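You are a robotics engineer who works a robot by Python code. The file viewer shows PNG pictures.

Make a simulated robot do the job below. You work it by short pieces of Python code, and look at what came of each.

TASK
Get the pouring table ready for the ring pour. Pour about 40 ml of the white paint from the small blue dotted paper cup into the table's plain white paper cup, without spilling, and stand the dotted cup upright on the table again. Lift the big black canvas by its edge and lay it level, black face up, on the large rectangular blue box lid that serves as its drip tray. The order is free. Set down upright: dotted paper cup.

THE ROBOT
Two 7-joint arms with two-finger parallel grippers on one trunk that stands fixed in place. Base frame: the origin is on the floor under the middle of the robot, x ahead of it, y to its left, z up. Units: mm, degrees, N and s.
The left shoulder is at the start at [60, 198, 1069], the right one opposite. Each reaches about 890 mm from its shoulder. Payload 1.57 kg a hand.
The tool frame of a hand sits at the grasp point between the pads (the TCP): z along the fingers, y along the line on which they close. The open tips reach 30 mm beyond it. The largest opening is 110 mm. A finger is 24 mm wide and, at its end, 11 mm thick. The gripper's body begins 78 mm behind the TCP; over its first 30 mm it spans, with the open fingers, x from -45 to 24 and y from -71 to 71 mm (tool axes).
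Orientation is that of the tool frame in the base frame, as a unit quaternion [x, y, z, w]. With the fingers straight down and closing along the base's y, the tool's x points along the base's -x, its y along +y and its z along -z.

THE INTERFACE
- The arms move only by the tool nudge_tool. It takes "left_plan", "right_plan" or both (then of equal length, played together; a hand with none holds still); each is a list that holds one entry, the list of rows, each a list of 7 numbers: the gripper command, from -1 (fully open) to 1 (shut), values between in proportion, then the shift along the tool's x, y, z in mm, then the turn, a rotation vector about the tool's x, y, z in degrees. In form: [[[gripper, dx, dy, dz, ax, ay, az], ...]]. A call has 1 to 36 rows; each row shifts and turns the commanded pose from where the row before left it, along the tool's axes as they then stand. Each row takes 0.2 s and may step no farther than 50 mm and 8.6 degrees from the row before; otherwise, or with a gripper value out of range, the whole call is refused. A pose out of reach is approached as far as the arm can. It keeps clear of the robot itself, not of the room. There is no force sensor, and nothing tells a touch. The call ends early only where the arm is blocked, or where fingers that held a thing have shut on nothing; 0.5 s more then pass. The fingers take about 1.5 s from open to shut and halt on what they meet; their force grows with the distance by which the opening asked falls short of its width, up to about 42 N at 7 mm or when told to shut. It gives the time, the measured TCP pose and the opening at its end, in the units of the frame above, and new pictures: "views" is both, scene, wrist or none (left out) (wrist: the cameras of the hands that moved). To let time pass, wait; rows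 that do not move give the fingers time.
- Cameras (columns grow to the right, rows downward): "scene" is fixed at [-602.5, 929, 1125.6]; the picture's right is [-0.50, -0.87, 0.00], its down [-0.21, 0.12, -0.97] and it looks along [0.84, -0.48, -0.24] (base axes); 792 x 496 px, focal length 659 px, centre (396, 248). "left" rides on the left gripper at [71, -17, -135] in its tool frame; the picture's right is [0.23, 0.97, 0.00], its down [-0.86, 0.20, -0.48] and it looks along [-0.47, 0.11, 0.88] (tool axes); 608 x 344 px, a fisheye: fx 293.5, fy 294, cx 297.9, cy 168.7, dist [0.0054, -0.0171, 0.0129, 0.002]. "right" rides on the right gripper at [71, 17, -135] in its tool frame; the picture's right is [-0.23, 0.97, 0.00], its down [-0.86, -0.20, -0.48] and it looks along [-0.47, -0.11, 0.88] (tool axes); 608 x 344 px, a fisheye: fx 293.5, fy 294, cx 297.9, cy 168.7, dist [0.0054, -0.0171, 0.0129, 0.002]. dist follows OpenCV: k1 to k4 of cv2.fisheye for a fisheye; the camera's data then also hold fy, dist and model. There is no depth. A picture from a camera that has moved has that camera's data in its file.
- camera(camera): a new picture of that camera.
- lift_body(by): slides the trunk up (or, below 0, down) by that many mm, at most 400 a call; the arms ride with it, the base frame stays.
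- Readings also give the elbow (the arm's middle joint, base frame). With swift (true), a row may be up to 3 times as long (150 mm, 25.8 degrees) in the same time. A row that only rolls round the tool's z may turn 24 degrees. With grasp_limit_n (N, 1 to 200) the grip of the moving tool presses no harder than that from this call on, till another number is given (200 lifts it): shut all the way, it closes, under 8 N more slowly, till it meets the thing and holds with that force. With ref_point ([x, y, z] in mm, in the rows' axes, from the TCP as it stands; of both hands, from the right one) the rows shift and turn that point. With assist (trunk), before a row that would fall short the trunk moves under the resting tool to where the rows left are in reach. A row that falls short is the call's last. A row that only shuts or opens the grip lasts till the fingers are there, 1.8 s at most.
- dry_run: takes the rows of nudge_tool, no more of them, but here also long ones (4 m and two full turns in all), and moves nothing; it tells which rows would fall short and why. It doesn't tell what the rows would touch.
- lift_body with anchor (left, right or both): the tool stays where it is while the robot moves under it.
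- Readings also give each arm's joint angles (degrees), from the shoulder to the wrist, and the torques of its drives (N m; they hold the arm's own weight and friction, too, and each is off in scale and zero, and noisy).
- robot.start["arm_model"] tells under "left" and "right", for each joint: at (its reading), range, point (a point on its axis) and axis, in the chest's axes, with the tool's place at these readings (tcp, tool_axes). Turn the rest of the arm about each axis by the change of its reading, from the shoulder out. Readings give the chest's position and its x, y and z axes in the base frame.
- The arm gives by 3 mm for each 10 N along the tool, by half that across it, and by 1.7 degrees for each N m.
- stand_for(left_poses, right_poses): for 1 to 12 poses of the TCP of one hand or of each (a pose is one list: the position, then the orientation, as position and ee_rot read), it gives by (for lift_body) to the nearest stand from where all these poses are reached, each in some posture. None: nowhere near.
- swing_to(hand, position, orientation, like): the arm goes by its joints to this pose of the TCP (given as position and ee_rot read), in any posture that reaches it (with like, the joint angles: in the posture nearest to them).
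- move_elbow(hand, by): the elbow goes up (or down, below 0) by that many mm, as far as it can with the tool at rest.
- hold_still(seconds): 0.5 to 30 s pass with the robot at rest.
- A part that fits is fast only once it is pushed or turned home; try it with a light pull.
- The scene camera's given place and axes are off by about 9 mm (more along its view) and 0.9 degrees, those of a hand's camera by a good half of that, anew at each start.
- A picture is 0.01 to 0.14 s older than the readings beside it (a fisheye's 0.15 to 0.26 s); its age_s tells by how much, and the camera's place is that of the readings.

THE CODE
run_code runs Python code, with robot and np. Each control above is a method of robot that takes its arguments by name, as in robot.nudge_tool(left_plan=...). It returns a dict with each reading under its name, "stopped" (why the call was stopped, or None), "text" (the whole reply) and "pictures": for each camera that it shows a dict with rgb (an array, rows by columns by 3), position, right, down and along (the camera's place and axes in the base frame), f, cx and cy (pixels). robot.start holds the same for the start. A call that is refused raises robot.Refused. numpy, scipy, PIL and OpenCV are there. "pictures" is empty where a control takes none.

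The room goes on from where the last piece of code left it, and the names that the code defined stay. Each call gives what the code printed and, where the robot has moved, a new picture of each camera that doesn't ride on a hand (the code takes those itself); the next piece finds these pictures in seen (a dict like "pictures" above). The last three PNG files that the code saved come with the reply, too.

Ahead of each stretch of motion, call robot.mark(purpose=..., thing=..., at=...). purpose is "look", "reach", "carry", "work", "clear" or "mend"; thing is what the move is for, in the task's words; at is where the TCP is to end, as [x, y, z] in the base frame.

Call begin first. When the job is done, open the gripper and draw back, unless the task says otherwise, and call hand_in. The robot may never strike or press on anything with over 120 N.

Request:
begin()

```text
The code runs in /workdir/runs/start0.
time: 0.0
left_position: [69.8, 599.0, 1043.0]
left_ee_rot: [0.0, 1.0, -0.001, 0.001]
left_width: 110.3
left_joint angles: [82.6, -13.3, -4.7, 103.7, -2.1, 69.5, -87.0]
left_joint torques: [0.04, -10.27, 0.9, -7.15, -0.09, 0.04, -0.1]
left_elbow: [49.4, 269.7, 1367.9]
right_position: [389.5, 34.6, 1077.5]
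right_ee_rot: [0.0, 1.0, 0.0, 0.0]
right_width: 110.0
right_joint angles: [-61.7, 20.2, -23.0, 98.6, -7.9, 75.6, 42.0]
right_joint torques: [-3.21, -8.79, 0.53, -6.89, -0.13, 0.01, -0.08]
right_elbow: [137.8, -185.6, 1372.5]
trunk travel left (down, up): [-517.0, 73.0]
chest position: [0.7, 1.3, 1068.5]
chest axes: [[1.0, 0.0, -0.0005], [0.0, 1.0, -0.0012], [0.0005, 0.0012, 1.0]]
at 0 s; pictures: scene
```

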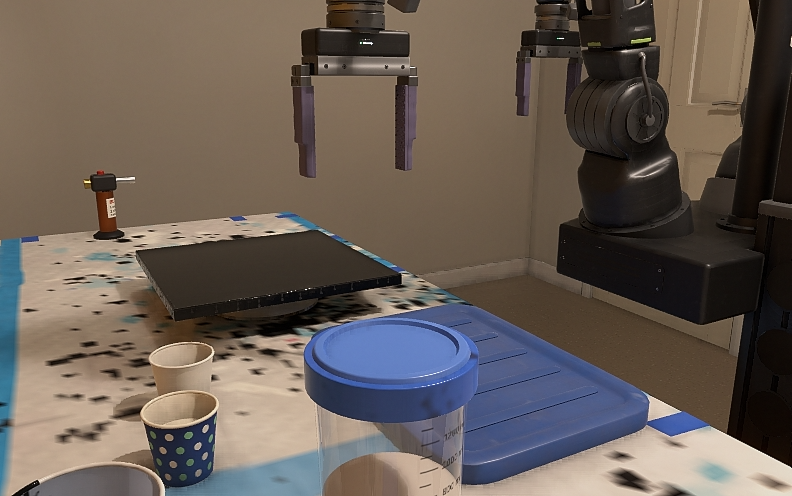

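```python
from PIL import Image
import cv2
print(robot.start.keys())
print(robot.start['arm_model'])
P={}
for c in ['scene','left','right']:
    r=robot.camera(camera=c)
    p=r['pictures'][c]; P[c]=p
    print(c,{k:v for k,v in p.items() if k!='rgb'})
    Image.fromarray(p['rgb']).resize((p['rgb'].shape[1]*2,p['rgb'].shape[0]*2),Image.LANCZOS).save(c+'.png')
```

```text
dict_keys(['stopped', 'text', 'time', 'left_position', 'left_ee_rot', 'left_width', 'left_joint angles', 'left_joint torques', 'left_elbow', 'right_position', 'right_ee_rot', 'right_width', 'right_joint angles', 'right_joint torques', 'right_elbow', 'trunk travel left (down, up)', 'chest position', 'chest axes', 'pictures', 'arm_model'])
{'left': {'at': [82.56, -13.25, -4.75, 103.72, -2.12, 69.45, -86.98], 'range': [[-129.0, 129.0], [-84.0, 118.0], [-147.0, 147.0], [2.0, 147.0], [-164.0, 164.0], [-81.0, 81.0], [-172.0, 172.0]], 'point': [[59.6, 142.3, -150.1], [59.5, 197.1, 0.5], [56.7, 208.1, 92.2], [51.8, 269.6, 301.9], [56.4, 382.5, 298.2], [67.7, 595.6, 218.6], [67.8, 595.7, 148.6]], 'axis': [[-0.0004, 0.3418, 0.9398], [-0.9916, 0.1217, -0.0447], [0.0301, -0.119, -0.9924], [-0.9986, 0.0398, -0.0351], [-0.0495, -0.9356, 0.3497], [-0.9986, 0.0527, -0.0004], [-0.0005, -0.0014, 1.0]], 'slides': [False, False, False, False, False, False, False], 'tcp': [67.8, 596.0, -24.4], 'tool_axes': [[-1.0, 0.0, -0.0005], [0.0, 1.0, 0.0014], [0.0005, 0.0014, -1.0]]}, 'right': {'at': [-61.73, 20.17, -23.0, 98.61, -7.91, 75.64, 41.97], 'range': [[-129.0, 129.0], [-84.0, 118.0], [-147.0, 147.0], [2.0, 147.0], [-164.0, 164.0], [-81.0, 81.0], [-172.0, 172.0]], 'point': [[59.6, -144.6, -150.5], [59.5, -199.7, 0.0], [74.6, -203.2, 91.1], [136.9, -187.9, 300.1], [224.0, -116.2, 308.4], [388.1, 31.5, 252.3], [388.1, 31.6, 182.3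]], 'axis': [[0.0004, 0.344, -0.939], [-0.8808, 0.4447, 0.1625], [0.1628, -0.0378, 0.9859], [-0.6372, 0.7589, 0.1343], [0.7205, 0.6484, -0.246], [-0.6688, 0.7435, 0.001], [0.0009, 0.0021, -1.0]], 'slides': [False, False, False, False, False, False, False], 'tcp': [388.3, 32.0, 9.3], 'tool_axes': [[-1.0, -0.0001, -0.0009], [-0.0001, 1.0, 0.0021], [0.0009, 0.0021, -1.0]]}}
scene {'position': array([-602.5,  929. , 1125.6]), 'right': array([-0.4994, -0.8663,  0.    ]), 'down': array([-0.2118,  0.1221, -0.9697]), 'along': array([ 0.8401, -0.4843, -0.2444]), 'f': 659.3, 'cx': 396.0, 'cy': 248.0, 'age_s': 0.107}
left {'position': array([  -2.7,  583. , 1177.3]), 'right': array([-2.273e-01,  9.739e-01, -4.000e-04]), 'down': array([0.8553, 0.1999, 0.478 ]), 'along': array([ 0.4656,  0.1083, -0.8783]), 'f': 293.5, 'cx': 297.9, 'cy': 168.7, 'fy': 294.0, 'dist': array([ 0.0054, -0.0171,  0.0129,  0.002 ]), 'model': 'fisheye', 'age_s': 0.223}
right {'position': array([ 318.9,   51.6, 1212.9]), 'right': array([2.265e-01, 9.740e-01, 2.000e-04]), 'down': array([ 0.856 , -0.1992,  0.477 ]), 'along': array([ 0.4646, -0.1078, -0.8789]), 'f': 293.5, 'cx': 297.9, 'cy': 168.7, 'fy': 294.0, 'dist': array([ 0.0054, -0.0171,  0.0129,  0.002 ]), 'model': 'fisheye', 'age_s': 0.245}
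at 0 s; pictures: scene.png, left.png, right.png
```

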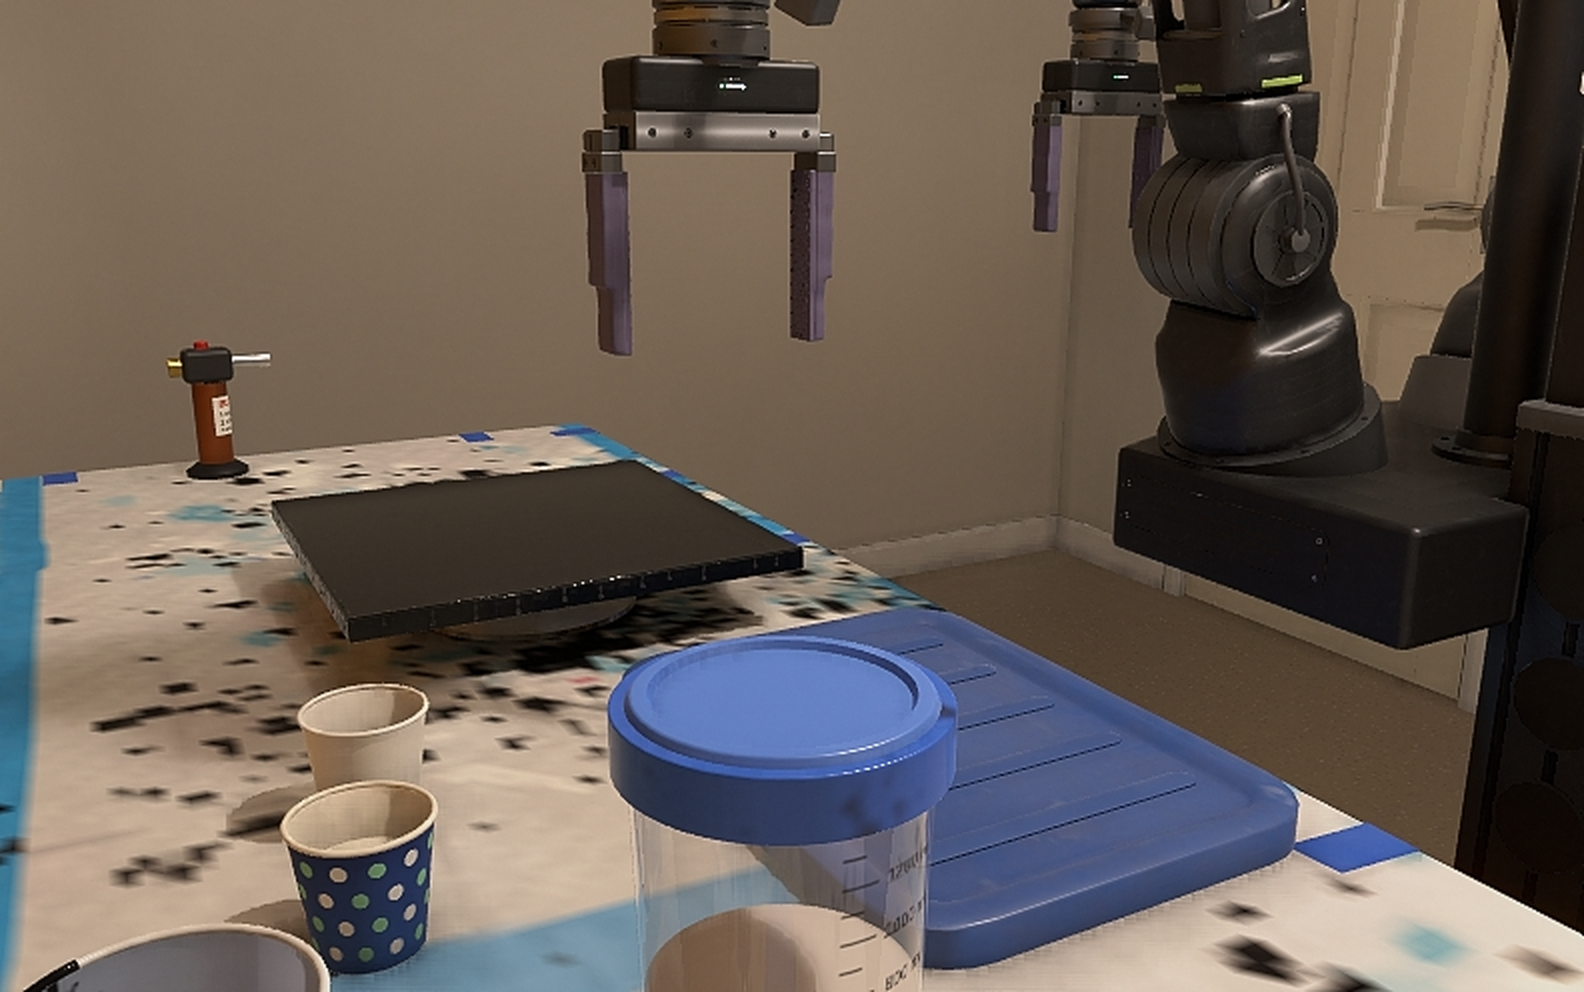

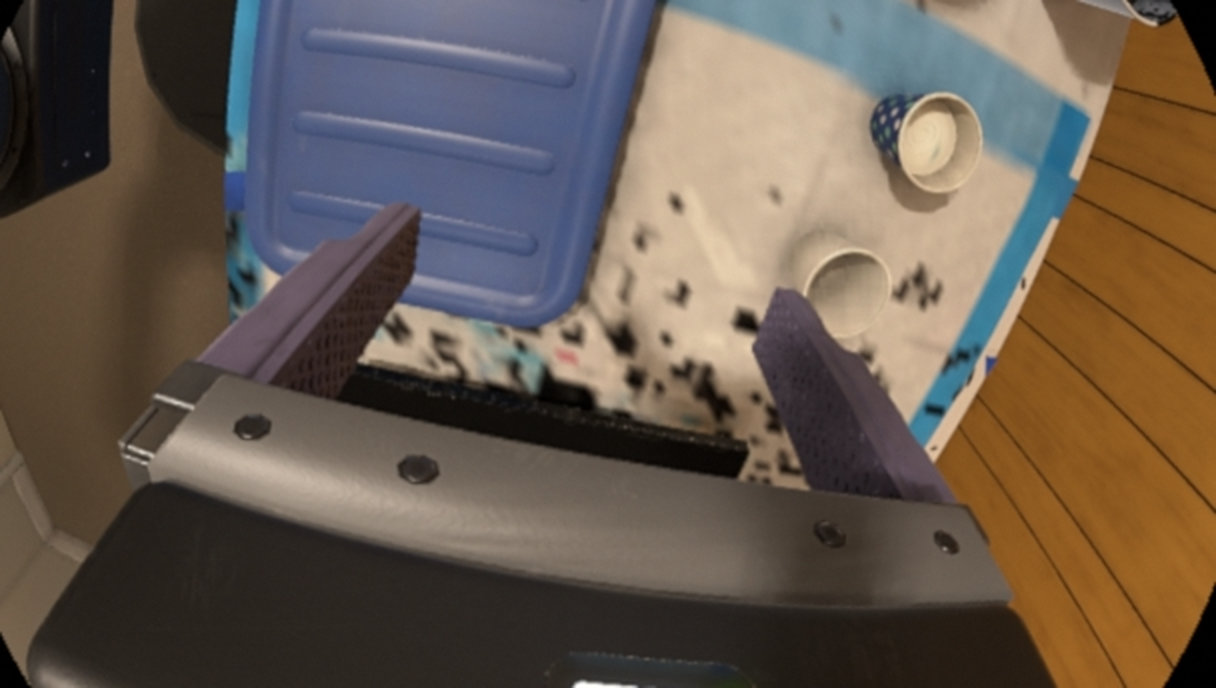

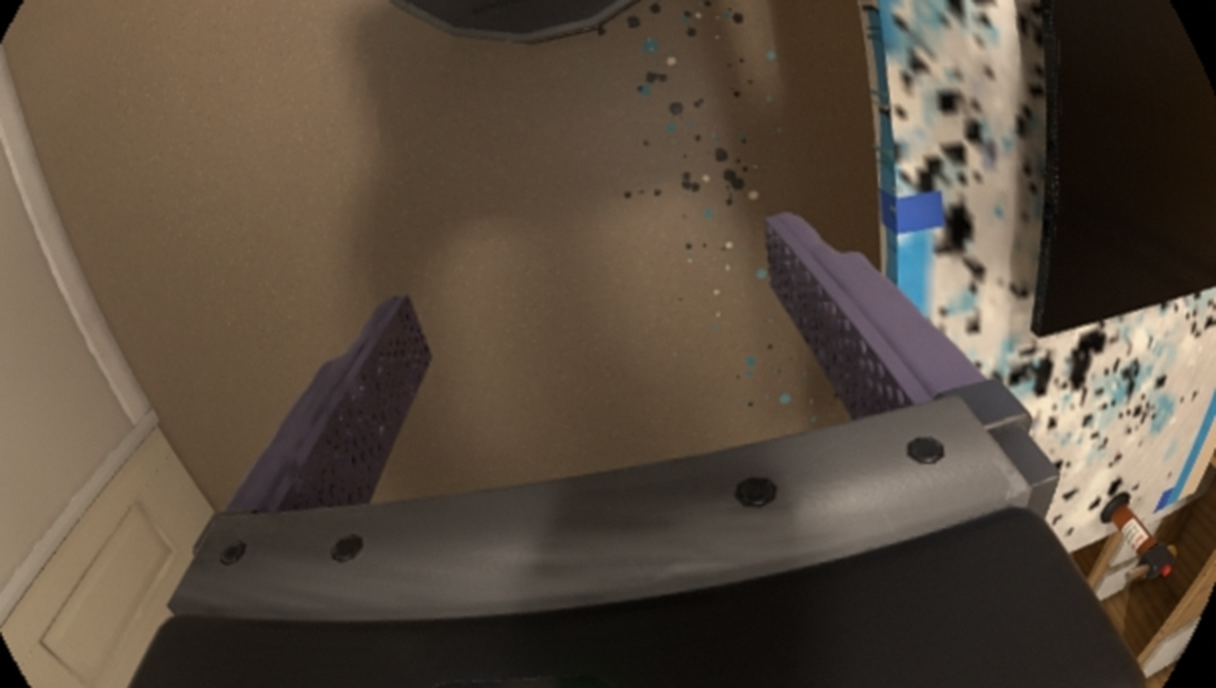

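```python
from scipy.spatial.transform import Rotation as Ro, Slerp
from scipy.optimize import least_squares
np.set_printoptions(precision=2,suppress=True)
def ray(p,u,v):
    if p.get('model')=='fisheye':
        K=np.array([[p['f'],0,p['cx']],[0,p['fy'],p['cy']],[0,0,1]])
        xd=(u-p['cx'])/p['f']; yd=(v-p['cy'])/p['fy']; td=np.hypot(xd,yd); t=td; k=p['dist']
        for i in range(20):
            t=td/(1+k[0]*t**2+k[1]*t**4+k[2]*t**6+k[3]*t**8)
        d=np.array([xd/max(td,1e-9)*np.sin(t),yd/max(td,1e-9)*np.sin(t),np.cos(t)])
    else:
        d=np.array([(u-p['cx'])/p['f'],(v-p['cy'])/p['f'],1])
    d=d[0]*p['right']+d[1]*p['down']+d[2]*p['along']
    return np.array(p['position'],float),d/np.linalg.norm(d)
def proj(p,X):
    X=np.atleast_2d(X)-p['position']
    x=X@p['right'];y=X@p['down'];z=X@p['along']
    if p.get('model')=='fisheye':
        r=np.hypot(x,y);t=np.arctan2(r,z);k=p['dist']
        td=t*(1+k[0]*t**2+k[1]*t**4+k[2]*t**6+k[3]*t**8)
        return np.c_[p['cx']+p['f']*td*x/np.maximum(r,1e-9),p['cy']+p['fy']*td*y/np.maximum(r,1e-9)]
    return np.c_[p['cx']+p['f']*x/z,p['cy']+p['f']*y/z]
def onz(p,u,v,z):
    o,d=ray(p,u,v); return o+d*(z-o[2])/d[2]
def tri(*obs):
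    A=np.zeros((3,3));b=np.zeros(3);rs=[]
    for p,u,v in obs:
        o,d=ray(p,u,v);M=np.eye(3)-np.outer(d,d);A+=M;b+=M@o;rs.append((o,M))
    X=np.linalg.solve(A,b)
    return X,[round(float(np.linalg.norm(M@(X-o))),1) for o,M in rs]
def crop(p,box,s,name):
    im=Image.fromarray(p['rgb'] if isinstance(p,dict) else p).crop(box)
    im.resize((im.width*s,im.height*s),Image.BICUBIC).save(name)
S,L,R_=P['scene'],P['left'],P['right']
h=lambda u,v:(u/2-.25,v/2-.25)
print('dotted rim',tri((S,*h(359,818)),(L,*h(940,142))))
print('white rim',tri((S,*h(363,711)),(L,*h(847,292))))
print('canvas corner',tri((S,*h(349,622)),(L,*h(741,477))))
print('canvas corner low',tri((S,*h(351,642)),(L,*h(747,449))))
print('canvas far corner',tri((S,*h(637,461)),(R_,*h(1040,335))))
print('torch top',tri((S,*h(201,344)),(R_,*h(1167,572))))
print('torch base',tri((S,*h(218,468)),(R_,*h(1116,508))))
crop(S,(110,320,250,496),6,'a.png');crop(L,(380,20,520,190),6,'b.png');crop(S,(120,210,460,360),4,'c.png')
```

```text
dotted rim (array([-11.03, 820.37, 824.37]), [3.9, 3.9])
white rim (array([110.4 , 791.62, 826.77]), [3.9, 3.9])
canvas corner (array([280.37, 768.61, 826.38]), [2.2, 2.2])
canvas corner low (array([260.54, 770.01, 816.96]), [0.6, 0.6])
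canvas far corner (array([614.69, 408.38, 829.26]), [3.1, 3.1])
torch top (array([1062.5 ,  758.99,  916.1 ]), [7.4, 7.4])
torch base (array([1060.01,  754.48,  767.8 ]), [8.5, 8.5])
at 0 s; pictures: a.png, b.png, c.png
```

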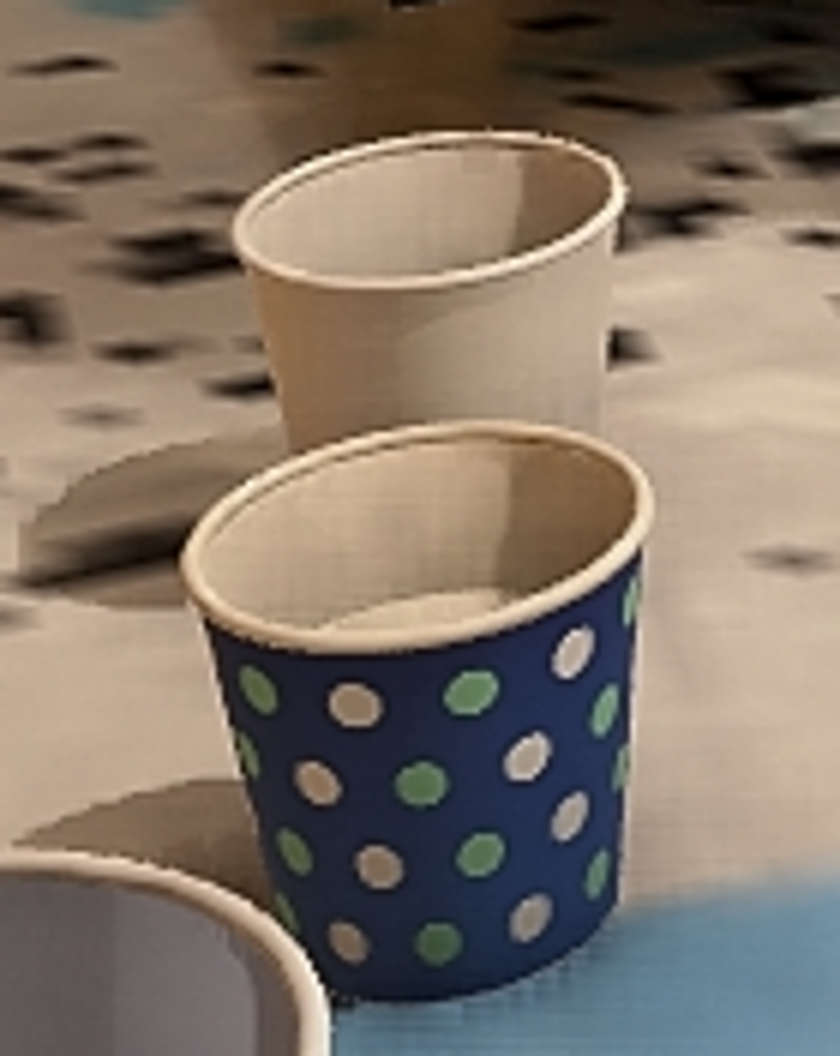

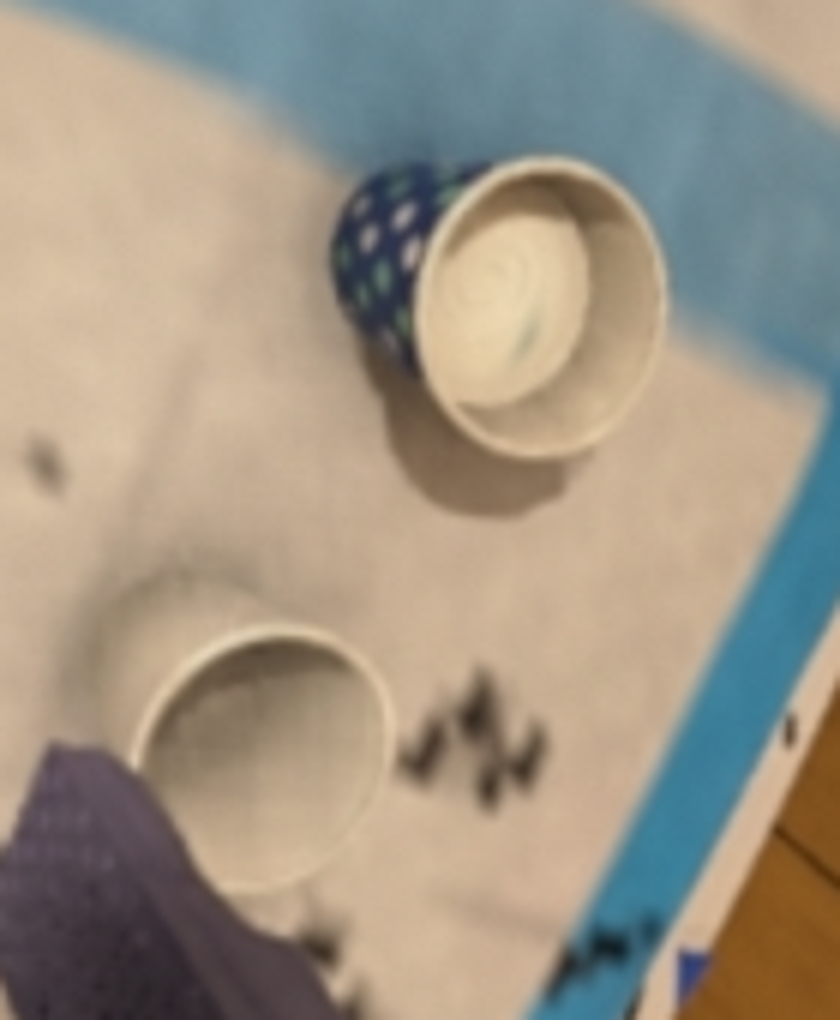

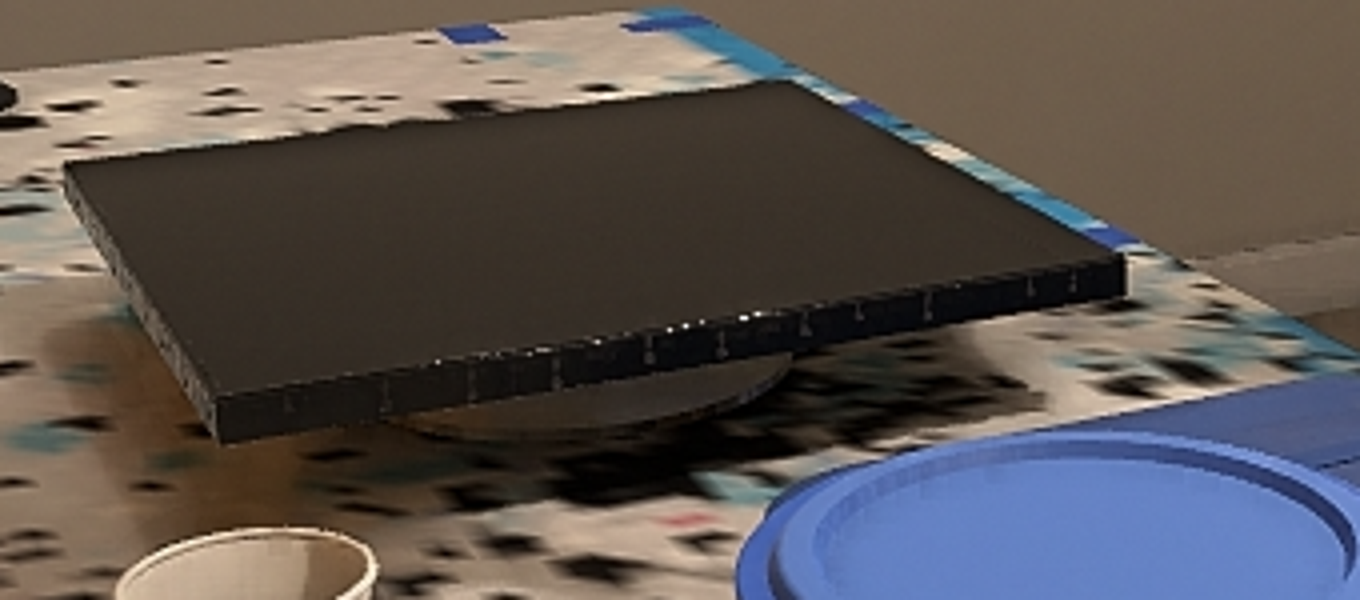

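```python
def ortho(p,z,x0=-400,x1=750,y0=250,y1=1050,s=1.2,name=None,grid=True):
    xs=np.arange(x0,x1,1/s);ys=np.arange(y1,y0,-1/s)
    X,Y=np.meshgrid(xs,ys)
    uv=proj(p,np.c_[X.ravel(),Y.ravel(),np.full(X.size,z)]).astype(np.float32)
    im=cv2.remap(p['rgb'],uv[:,0].reshape(X.shape),uv[:,1].reshape(X.shape),cv2.INTER_CUBIC)
    if grid:
        for x in range(int(np.ceil(x0/100))*100,x1,100):
            for y in range(int(np.ceil(y0/100))*100,y1,100):
                c=(int((x-x0)*s),int((y1-y)*s));cv2.drawMarker(im,c,(255,0,0),cv2.MARKER_CROSS,8,1);cv2.putText(im,f'{x},{y}',c,0,0.35,(255,0,0),1)
    if name: Image.fromarray(im).save(name)
    return im
ortho(S,752,name='a.png');ortho(L,752,name='b.png');ortho(R_,752,name='c.png');
```

```text
at 0 s; pictures: a.png, b.png, c.png
```

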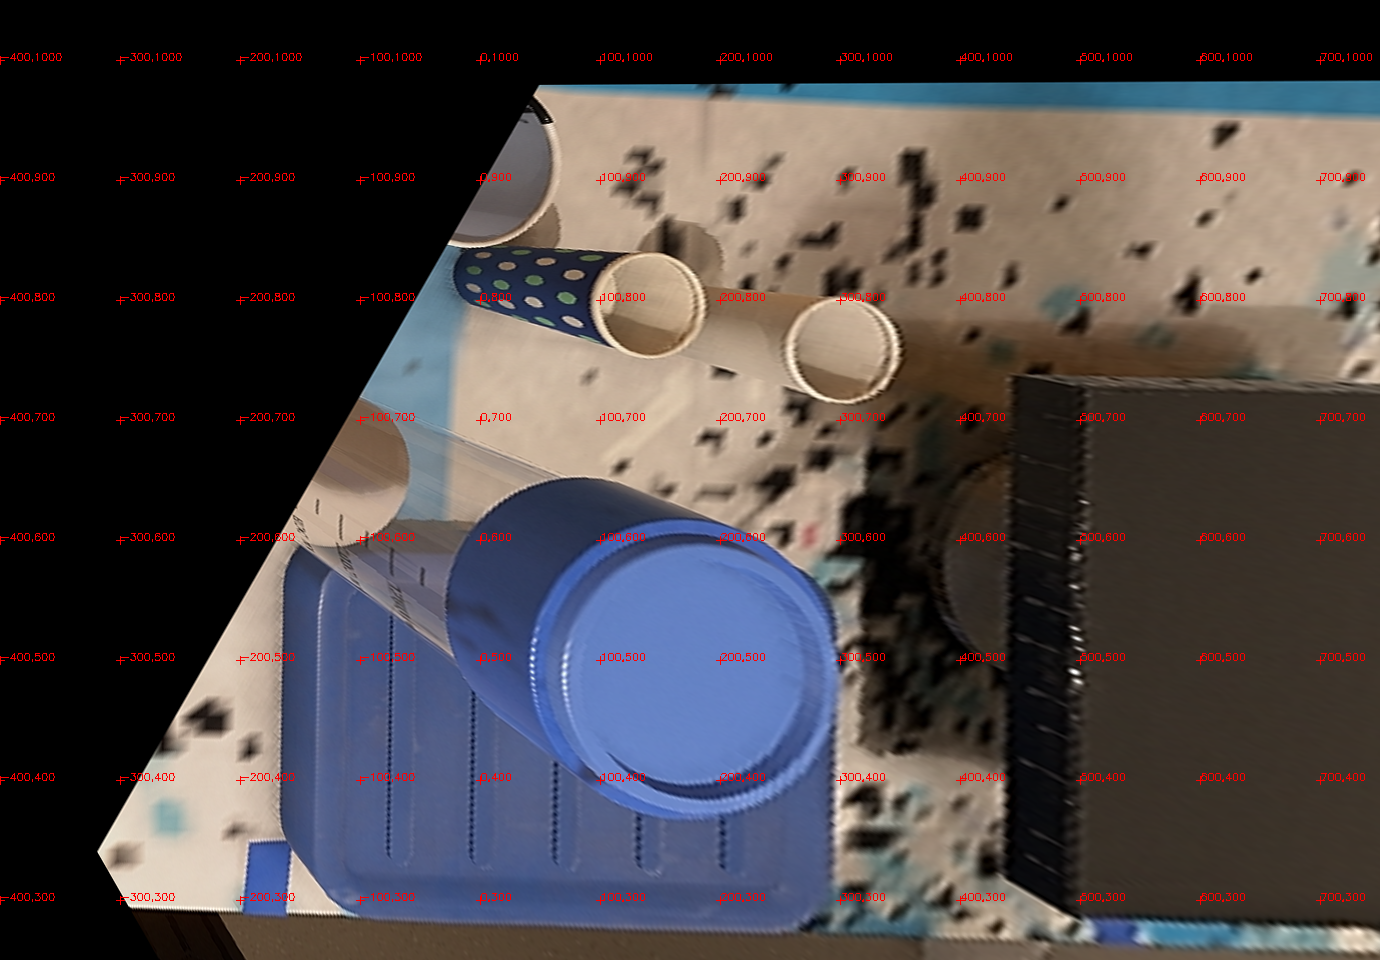

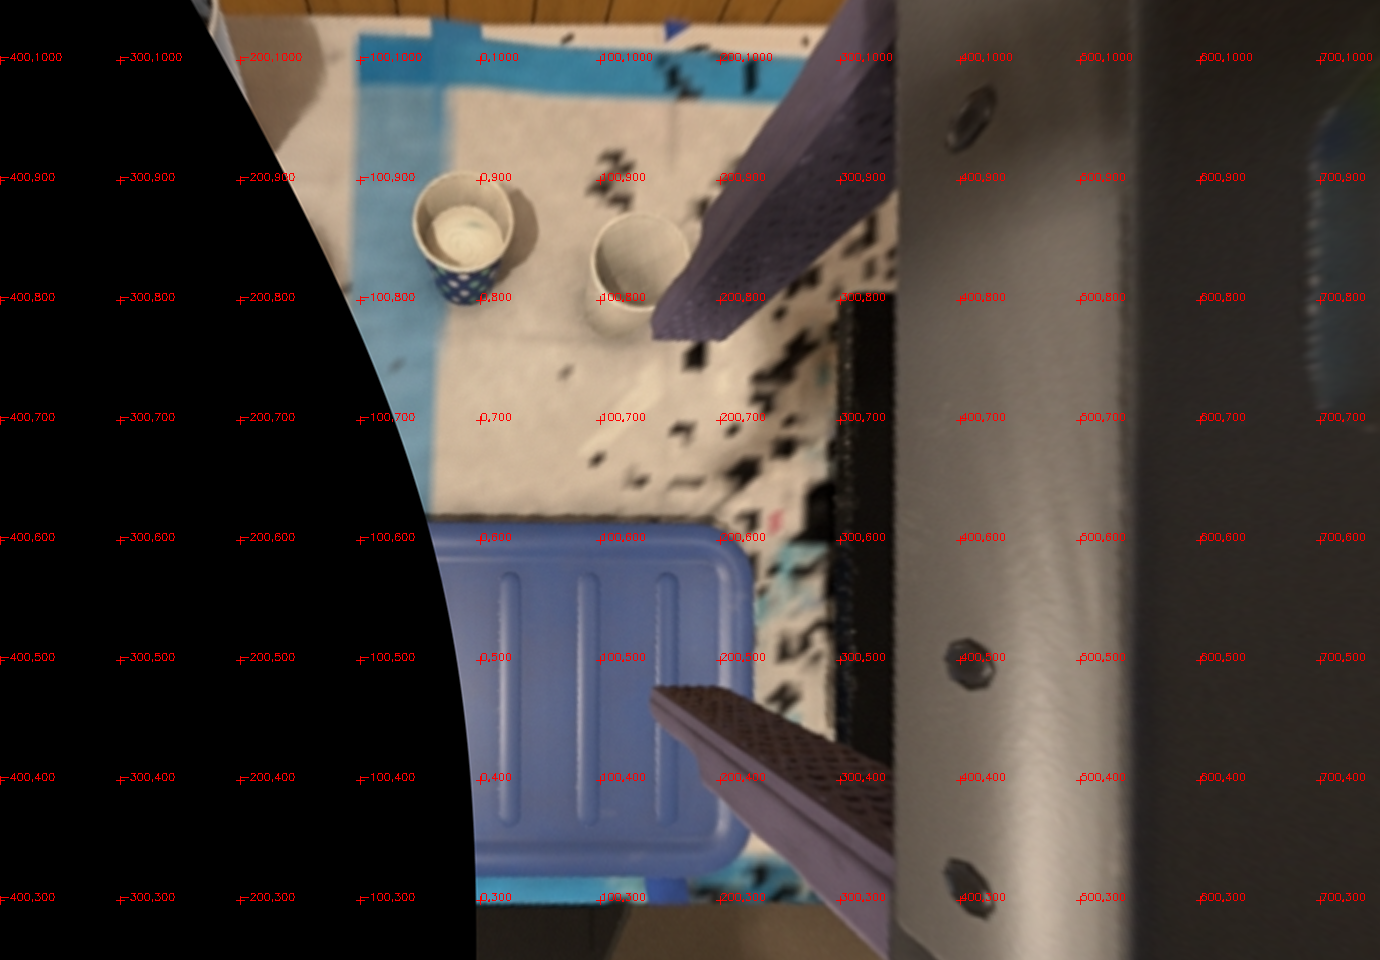

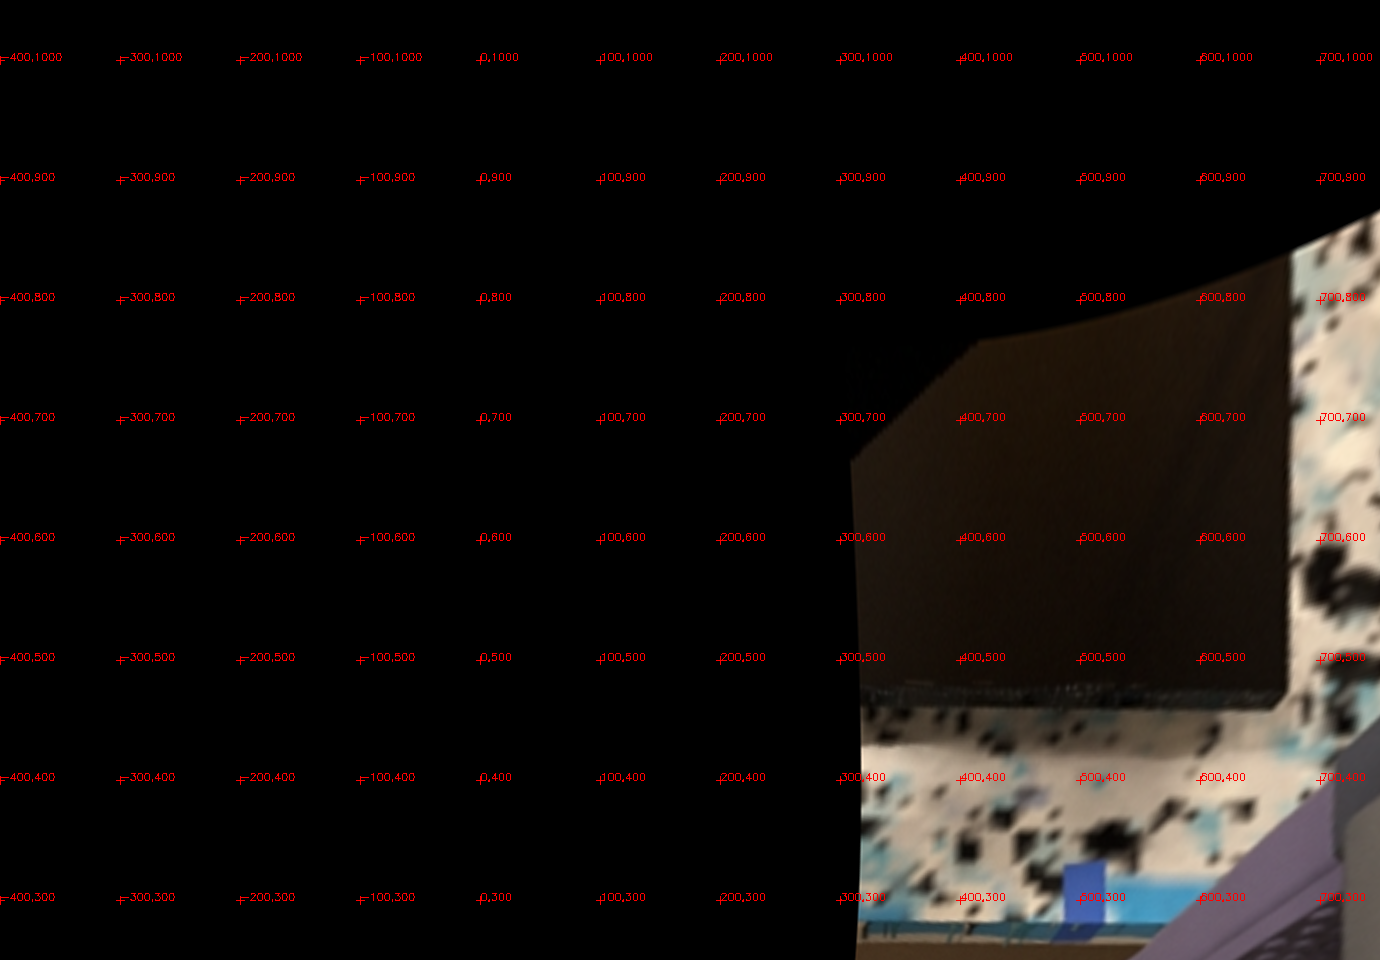

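```python
def o2p(p,u,v,z=752,x0=-400,y1=1050,s=1.2): return proj(p,np.array([x0+u/s,y1-v/s,z]))[0]
M=[((589,377),(566,372)),((620,467),(597,460)),((710,438),(682,431)),((810,535),(776,521)),((412,366),(397,364)),((665,489),(637,481)),((650,201),(621,199)),((622,187),(597,187)),((776,481),(744,470)),((766,439),(733,430)),((817,457),(783,447))]
MS=[(o2p(S,*a),o2p(L,*b)) for a,b in M]
def corr(p,c):
    q=dict(p);B=np.c_[p['right'],p['down'],p['along']]
    q['position']=p['position']+B@c[:3]
    B2=B@Ro.from_rotvec(np.radians(c[3:6])).as_matrix()
    q['right'],q['down'],q['along']=B2.T
    return q
def mark_pts(p,X,name,s=3,box=None):
    im=cv2.resize(p['rgb'],None,fx=s,fy=s,interpolation=cv2.INTER_CUBIC)
    for u,v in proj(p,X):
        cv2.circle(im,(int(round((u+.5)*s-.5)),int(round((v+.5)*s-.5))),1,(255,0,0),-1)
    if box: im=im[box[1]*s:box[3]*s,box[0]*s:box[2]*s]
    Image.fromarray(im).save(name)
st=robot.start
def T(r,hand): return np.array(r[hand+'_position'],float),Ro.from_quat(r[hand+'_ee_rot'])
tips=np.array([[a,b,30] for a in(-12,12) for b in(-66,-55,55,66)],float)
pl,rl=T(st,'left');pr,rr=T(st,'right')
mark_pts(S,np.r_[pl+rl.apply(tips),pr+rr.apply(tips)],'a.png',5,(280,0,600,200))
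mark_pts(L,pl+rl.apply(tips),'b.png',4,(140,60,470,240))
mark_pts(R_,pr+rr.apply(tips),'c.png',4,(140,60,470,240))
for a,b in MS: print(tri((S,*a),(L,*b)))
```

```text
(array([ 71.29, 738.98, 761.09]), [2.4, 2.4])
(array([ 96.23, 666.49, 761.68]), [1.9, 1.9])
(array([165.54, 690.5 , 762.81]), [2.6, 2.6])
(array([239.08, 615.97, 766.59]), [1.5, 1.5])
(array([-67.31, 746.4 , 758.08]), [2.2, 2.2])
(array([128.62, 649.61, 763.42]), [2.5, 2.5])
(array([116.61, 881.38, 761.82]), [3.6, 3.6])
(array([ 97.39, 892.5 , 760.06]), [3.6, 3.6])
(array([214.44, 657.81, 765.1 ]), [2.0, 2.0])
(array([206.22, 690.94, 764.67]), [2.7, 2.7])
(array([246.41, 676.9 , 765.07]), [2.5, 2.5])
at 0 s; pictures: a.png, b.png, c.png
```

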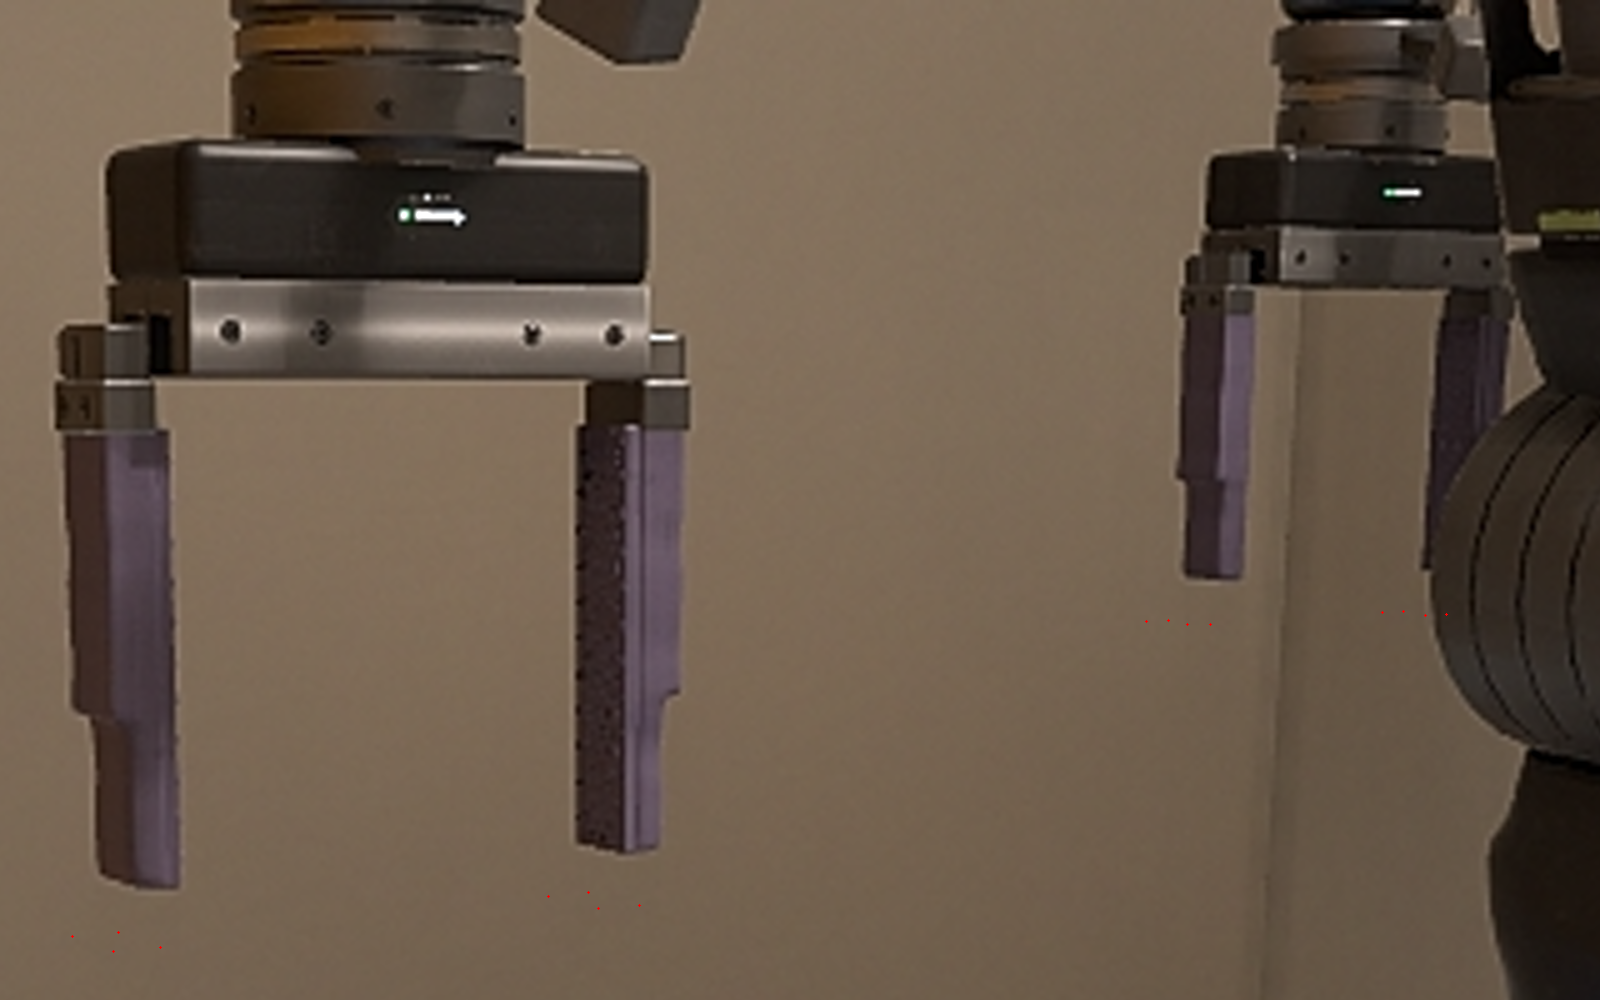

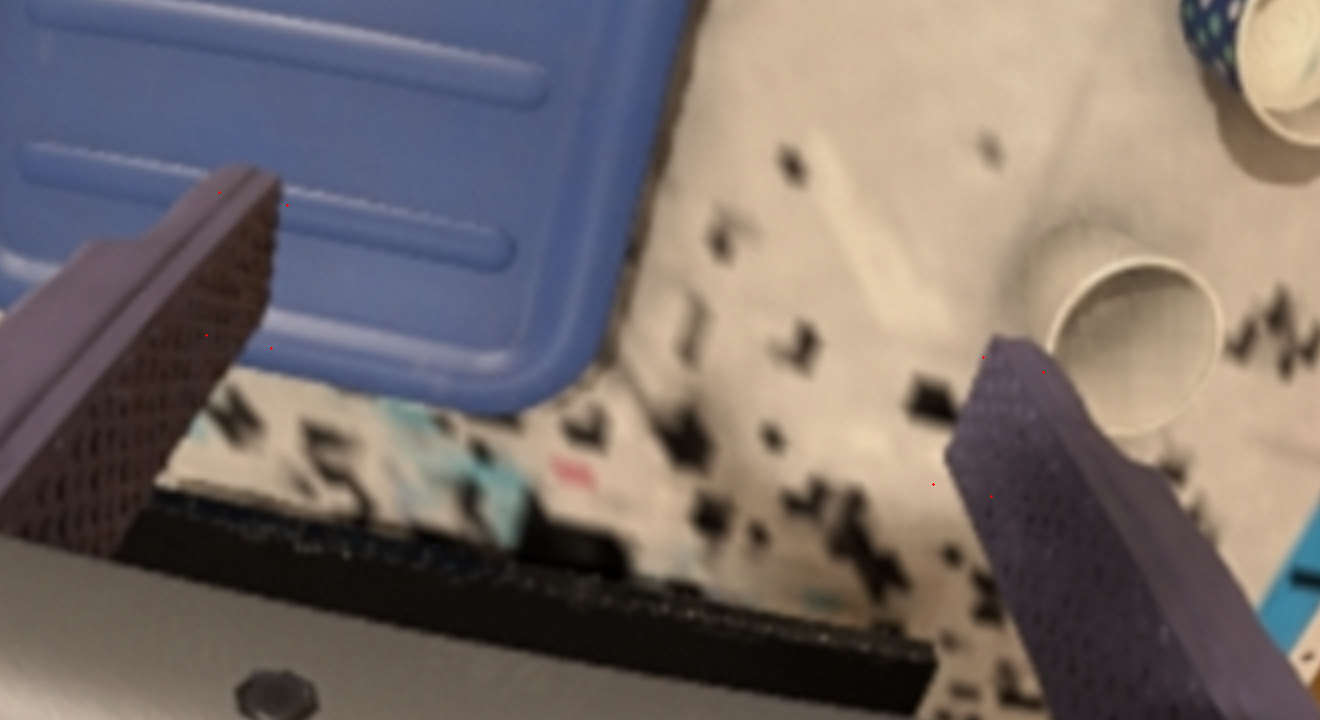

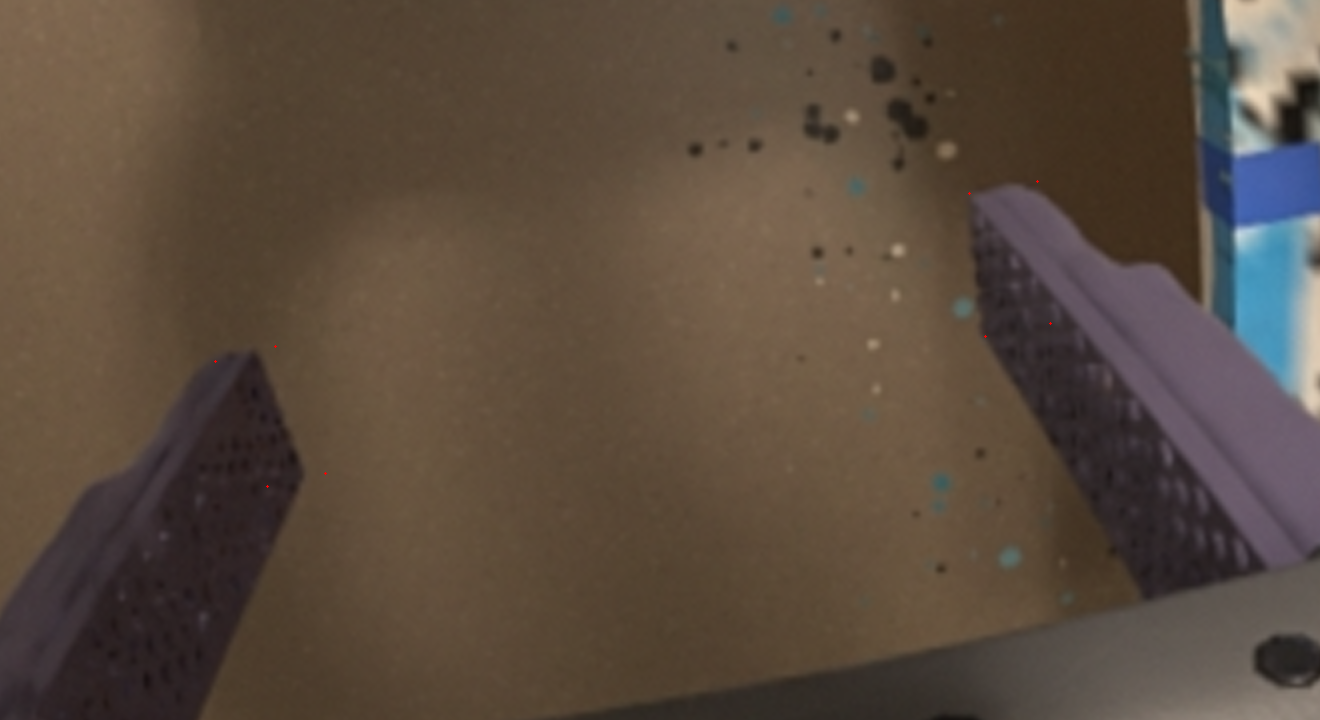

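```python
def cp(u,v,x0,y0,s): return np.array([x0+(u+.5)/s-.5,y0+(v+.5)/s-.5])
w=11.4
tipL=[((w,-55,30),cp(281,177,140,60,4)),((-w,-55,30),cp(269,310,140,60,4)),((w,55,30),cp(996,337,140,60,4)),((-w,55,30),cp(945,456,140,60,4))]
tipR=[((w,-55,30),cp(256,351,140,60,4)),((-w,-55,30),cp(304,471,140,60,4)),((w,55,30),cp(971,198,140,60,4)),((-w,55,30),cp(982,333,140,60,4))]
tipS=[(pl+rl.apply(a),cp(*b,280,0,5)) for a,b in [((-w,-55,30),(577,843)),((w,-55,30),(625,853)),((w,-65,30),(660,849)),((w,55,30),(180,886)),((-w,65,30),(100,875))]]+[(pr+rr.apply(a),cp(*b,280,0,5)) for a,b in [((w,55,30),(1243,578)),((-w,65,30),(1185,576))]]
# canvas: corners in scene
cs=lambda u,v:cp(u,v,120,210,4)
canS={'xl_yh_t':cs(217,396),'xl_yh_b':cs(221,444),'xl_yl_t':cs(1126,253),'xl_yl_b':cs(1126,294),'xh_yl_t':cs(790,80),'xh_yh_t':cs(64,163)}
def canpt(k,c):
    a,b,t=k.split('_');cx,cy,zt,lx,ly,th,yaw=c
    return np.array([cx,cy,zt-(th if t=='b' else 0)])+Ro.from_euler('z',yaw,degrees=True).apply([lx/2*(1 if a=='xh' else -1),ly/2*(1 if b=='yh' else -1),0])
canR={'xh_yl_t':o2p(R_,1288,691),'xh_yl_b':o2p(R_,1272,710)}
canL={'xl_yh_b':o2p(L,838,300)}
def res(x):
    Sc,Lc,Rc=corr(S,x[:6]),corr(L,x[6:12]),corr(R_,x[12:18]);zt=x[18];c=x[19:26]
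    r=[x[:3]/np.array([5,5,8]),x[3:6]/.55,x[6:9]/3,x[9:12]/.35,x[12:15]/3,x[15:18]/.35]
    for a,b in MS:
        X=onz(Lc,*b,zt); r.append((proj(Sc,X)[0]-a)/1.0)
    for a,b in tipL:r.append((proj(Lc,pl+rl.apply(a))[0]-b)/1.)
    for a,b in tipR:r.append((proj(Rc,pr+rr.apply(a))[0]-b)/1.)
    for a,b in tipS:r.append((proj(Sc,a)[0]-b)/1.)
    for k,b in canS.items():r.append((proj(Sc,canpt(k,c))[0]-b)/.6)
    for k,b in canR.items():r.append((proj(Rc,canpt(k,c))[0]-b)/1)
    for k,b in canL.items():r.append((proj(Lc,canpt(k,c))[0]-b)/2)
    return np.concatenate(r)
x0=np.r_[np.zeros(18),755,440,590,825,356,356,18,0]
sol=least_squares(res,x0);x=sol.x
print(x[:6],x[6:12],x[12:18],x[18],x[19:],np.sqrt(np.mean(sol.fun**2)))
print(np.sqrt(np.diag(np.linalg.inv(sol.jac.T@sol.jac)))[18:])
cS,cL,cR=x[:6],x[6:12],x[12:18];ZT=x[18];CAN=x[19:]
Sc,Lc,Rc=corr(S,cS),corr(L,cL),corr(R_,cR)
print('dotted rim',tri((Sc,*h(359,818)),(Lc,*h(940,142))))
print('white rim',tri((Sc,*h(363,711)),(Lc,*h(847,292))))
ortho(Sc,ZT+22,name='a.png');ortho(Lc,ZT+22,name='b.png');crop(S,(380,290,720,496),4,'c.png')
```

```text
[ 2.67  4.88  0.94 -0.58 -0.58 -0.47] [-0.36  2.47  4.62 -0.53 -0.1  -0.12] [ 0.89 -0.51  4.35  0.01  0.27 -0.18] 741.9805922522702 [451.32 597.9  812.13 349.91 353.18  16.84  -0.31] 0.5745330638327489
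[2.04 2.35 1.57 1.67 3.09 2.05 0.88 0.25]
dotted rim (array([ -4.78, 825.86, 809.2 ]), [1.1, 1.1])
white rim (array([121.24, 797.91, 809.57]), [0.8, 0.8])
at 0 s; pictures: a.png, b.png, c.png
```

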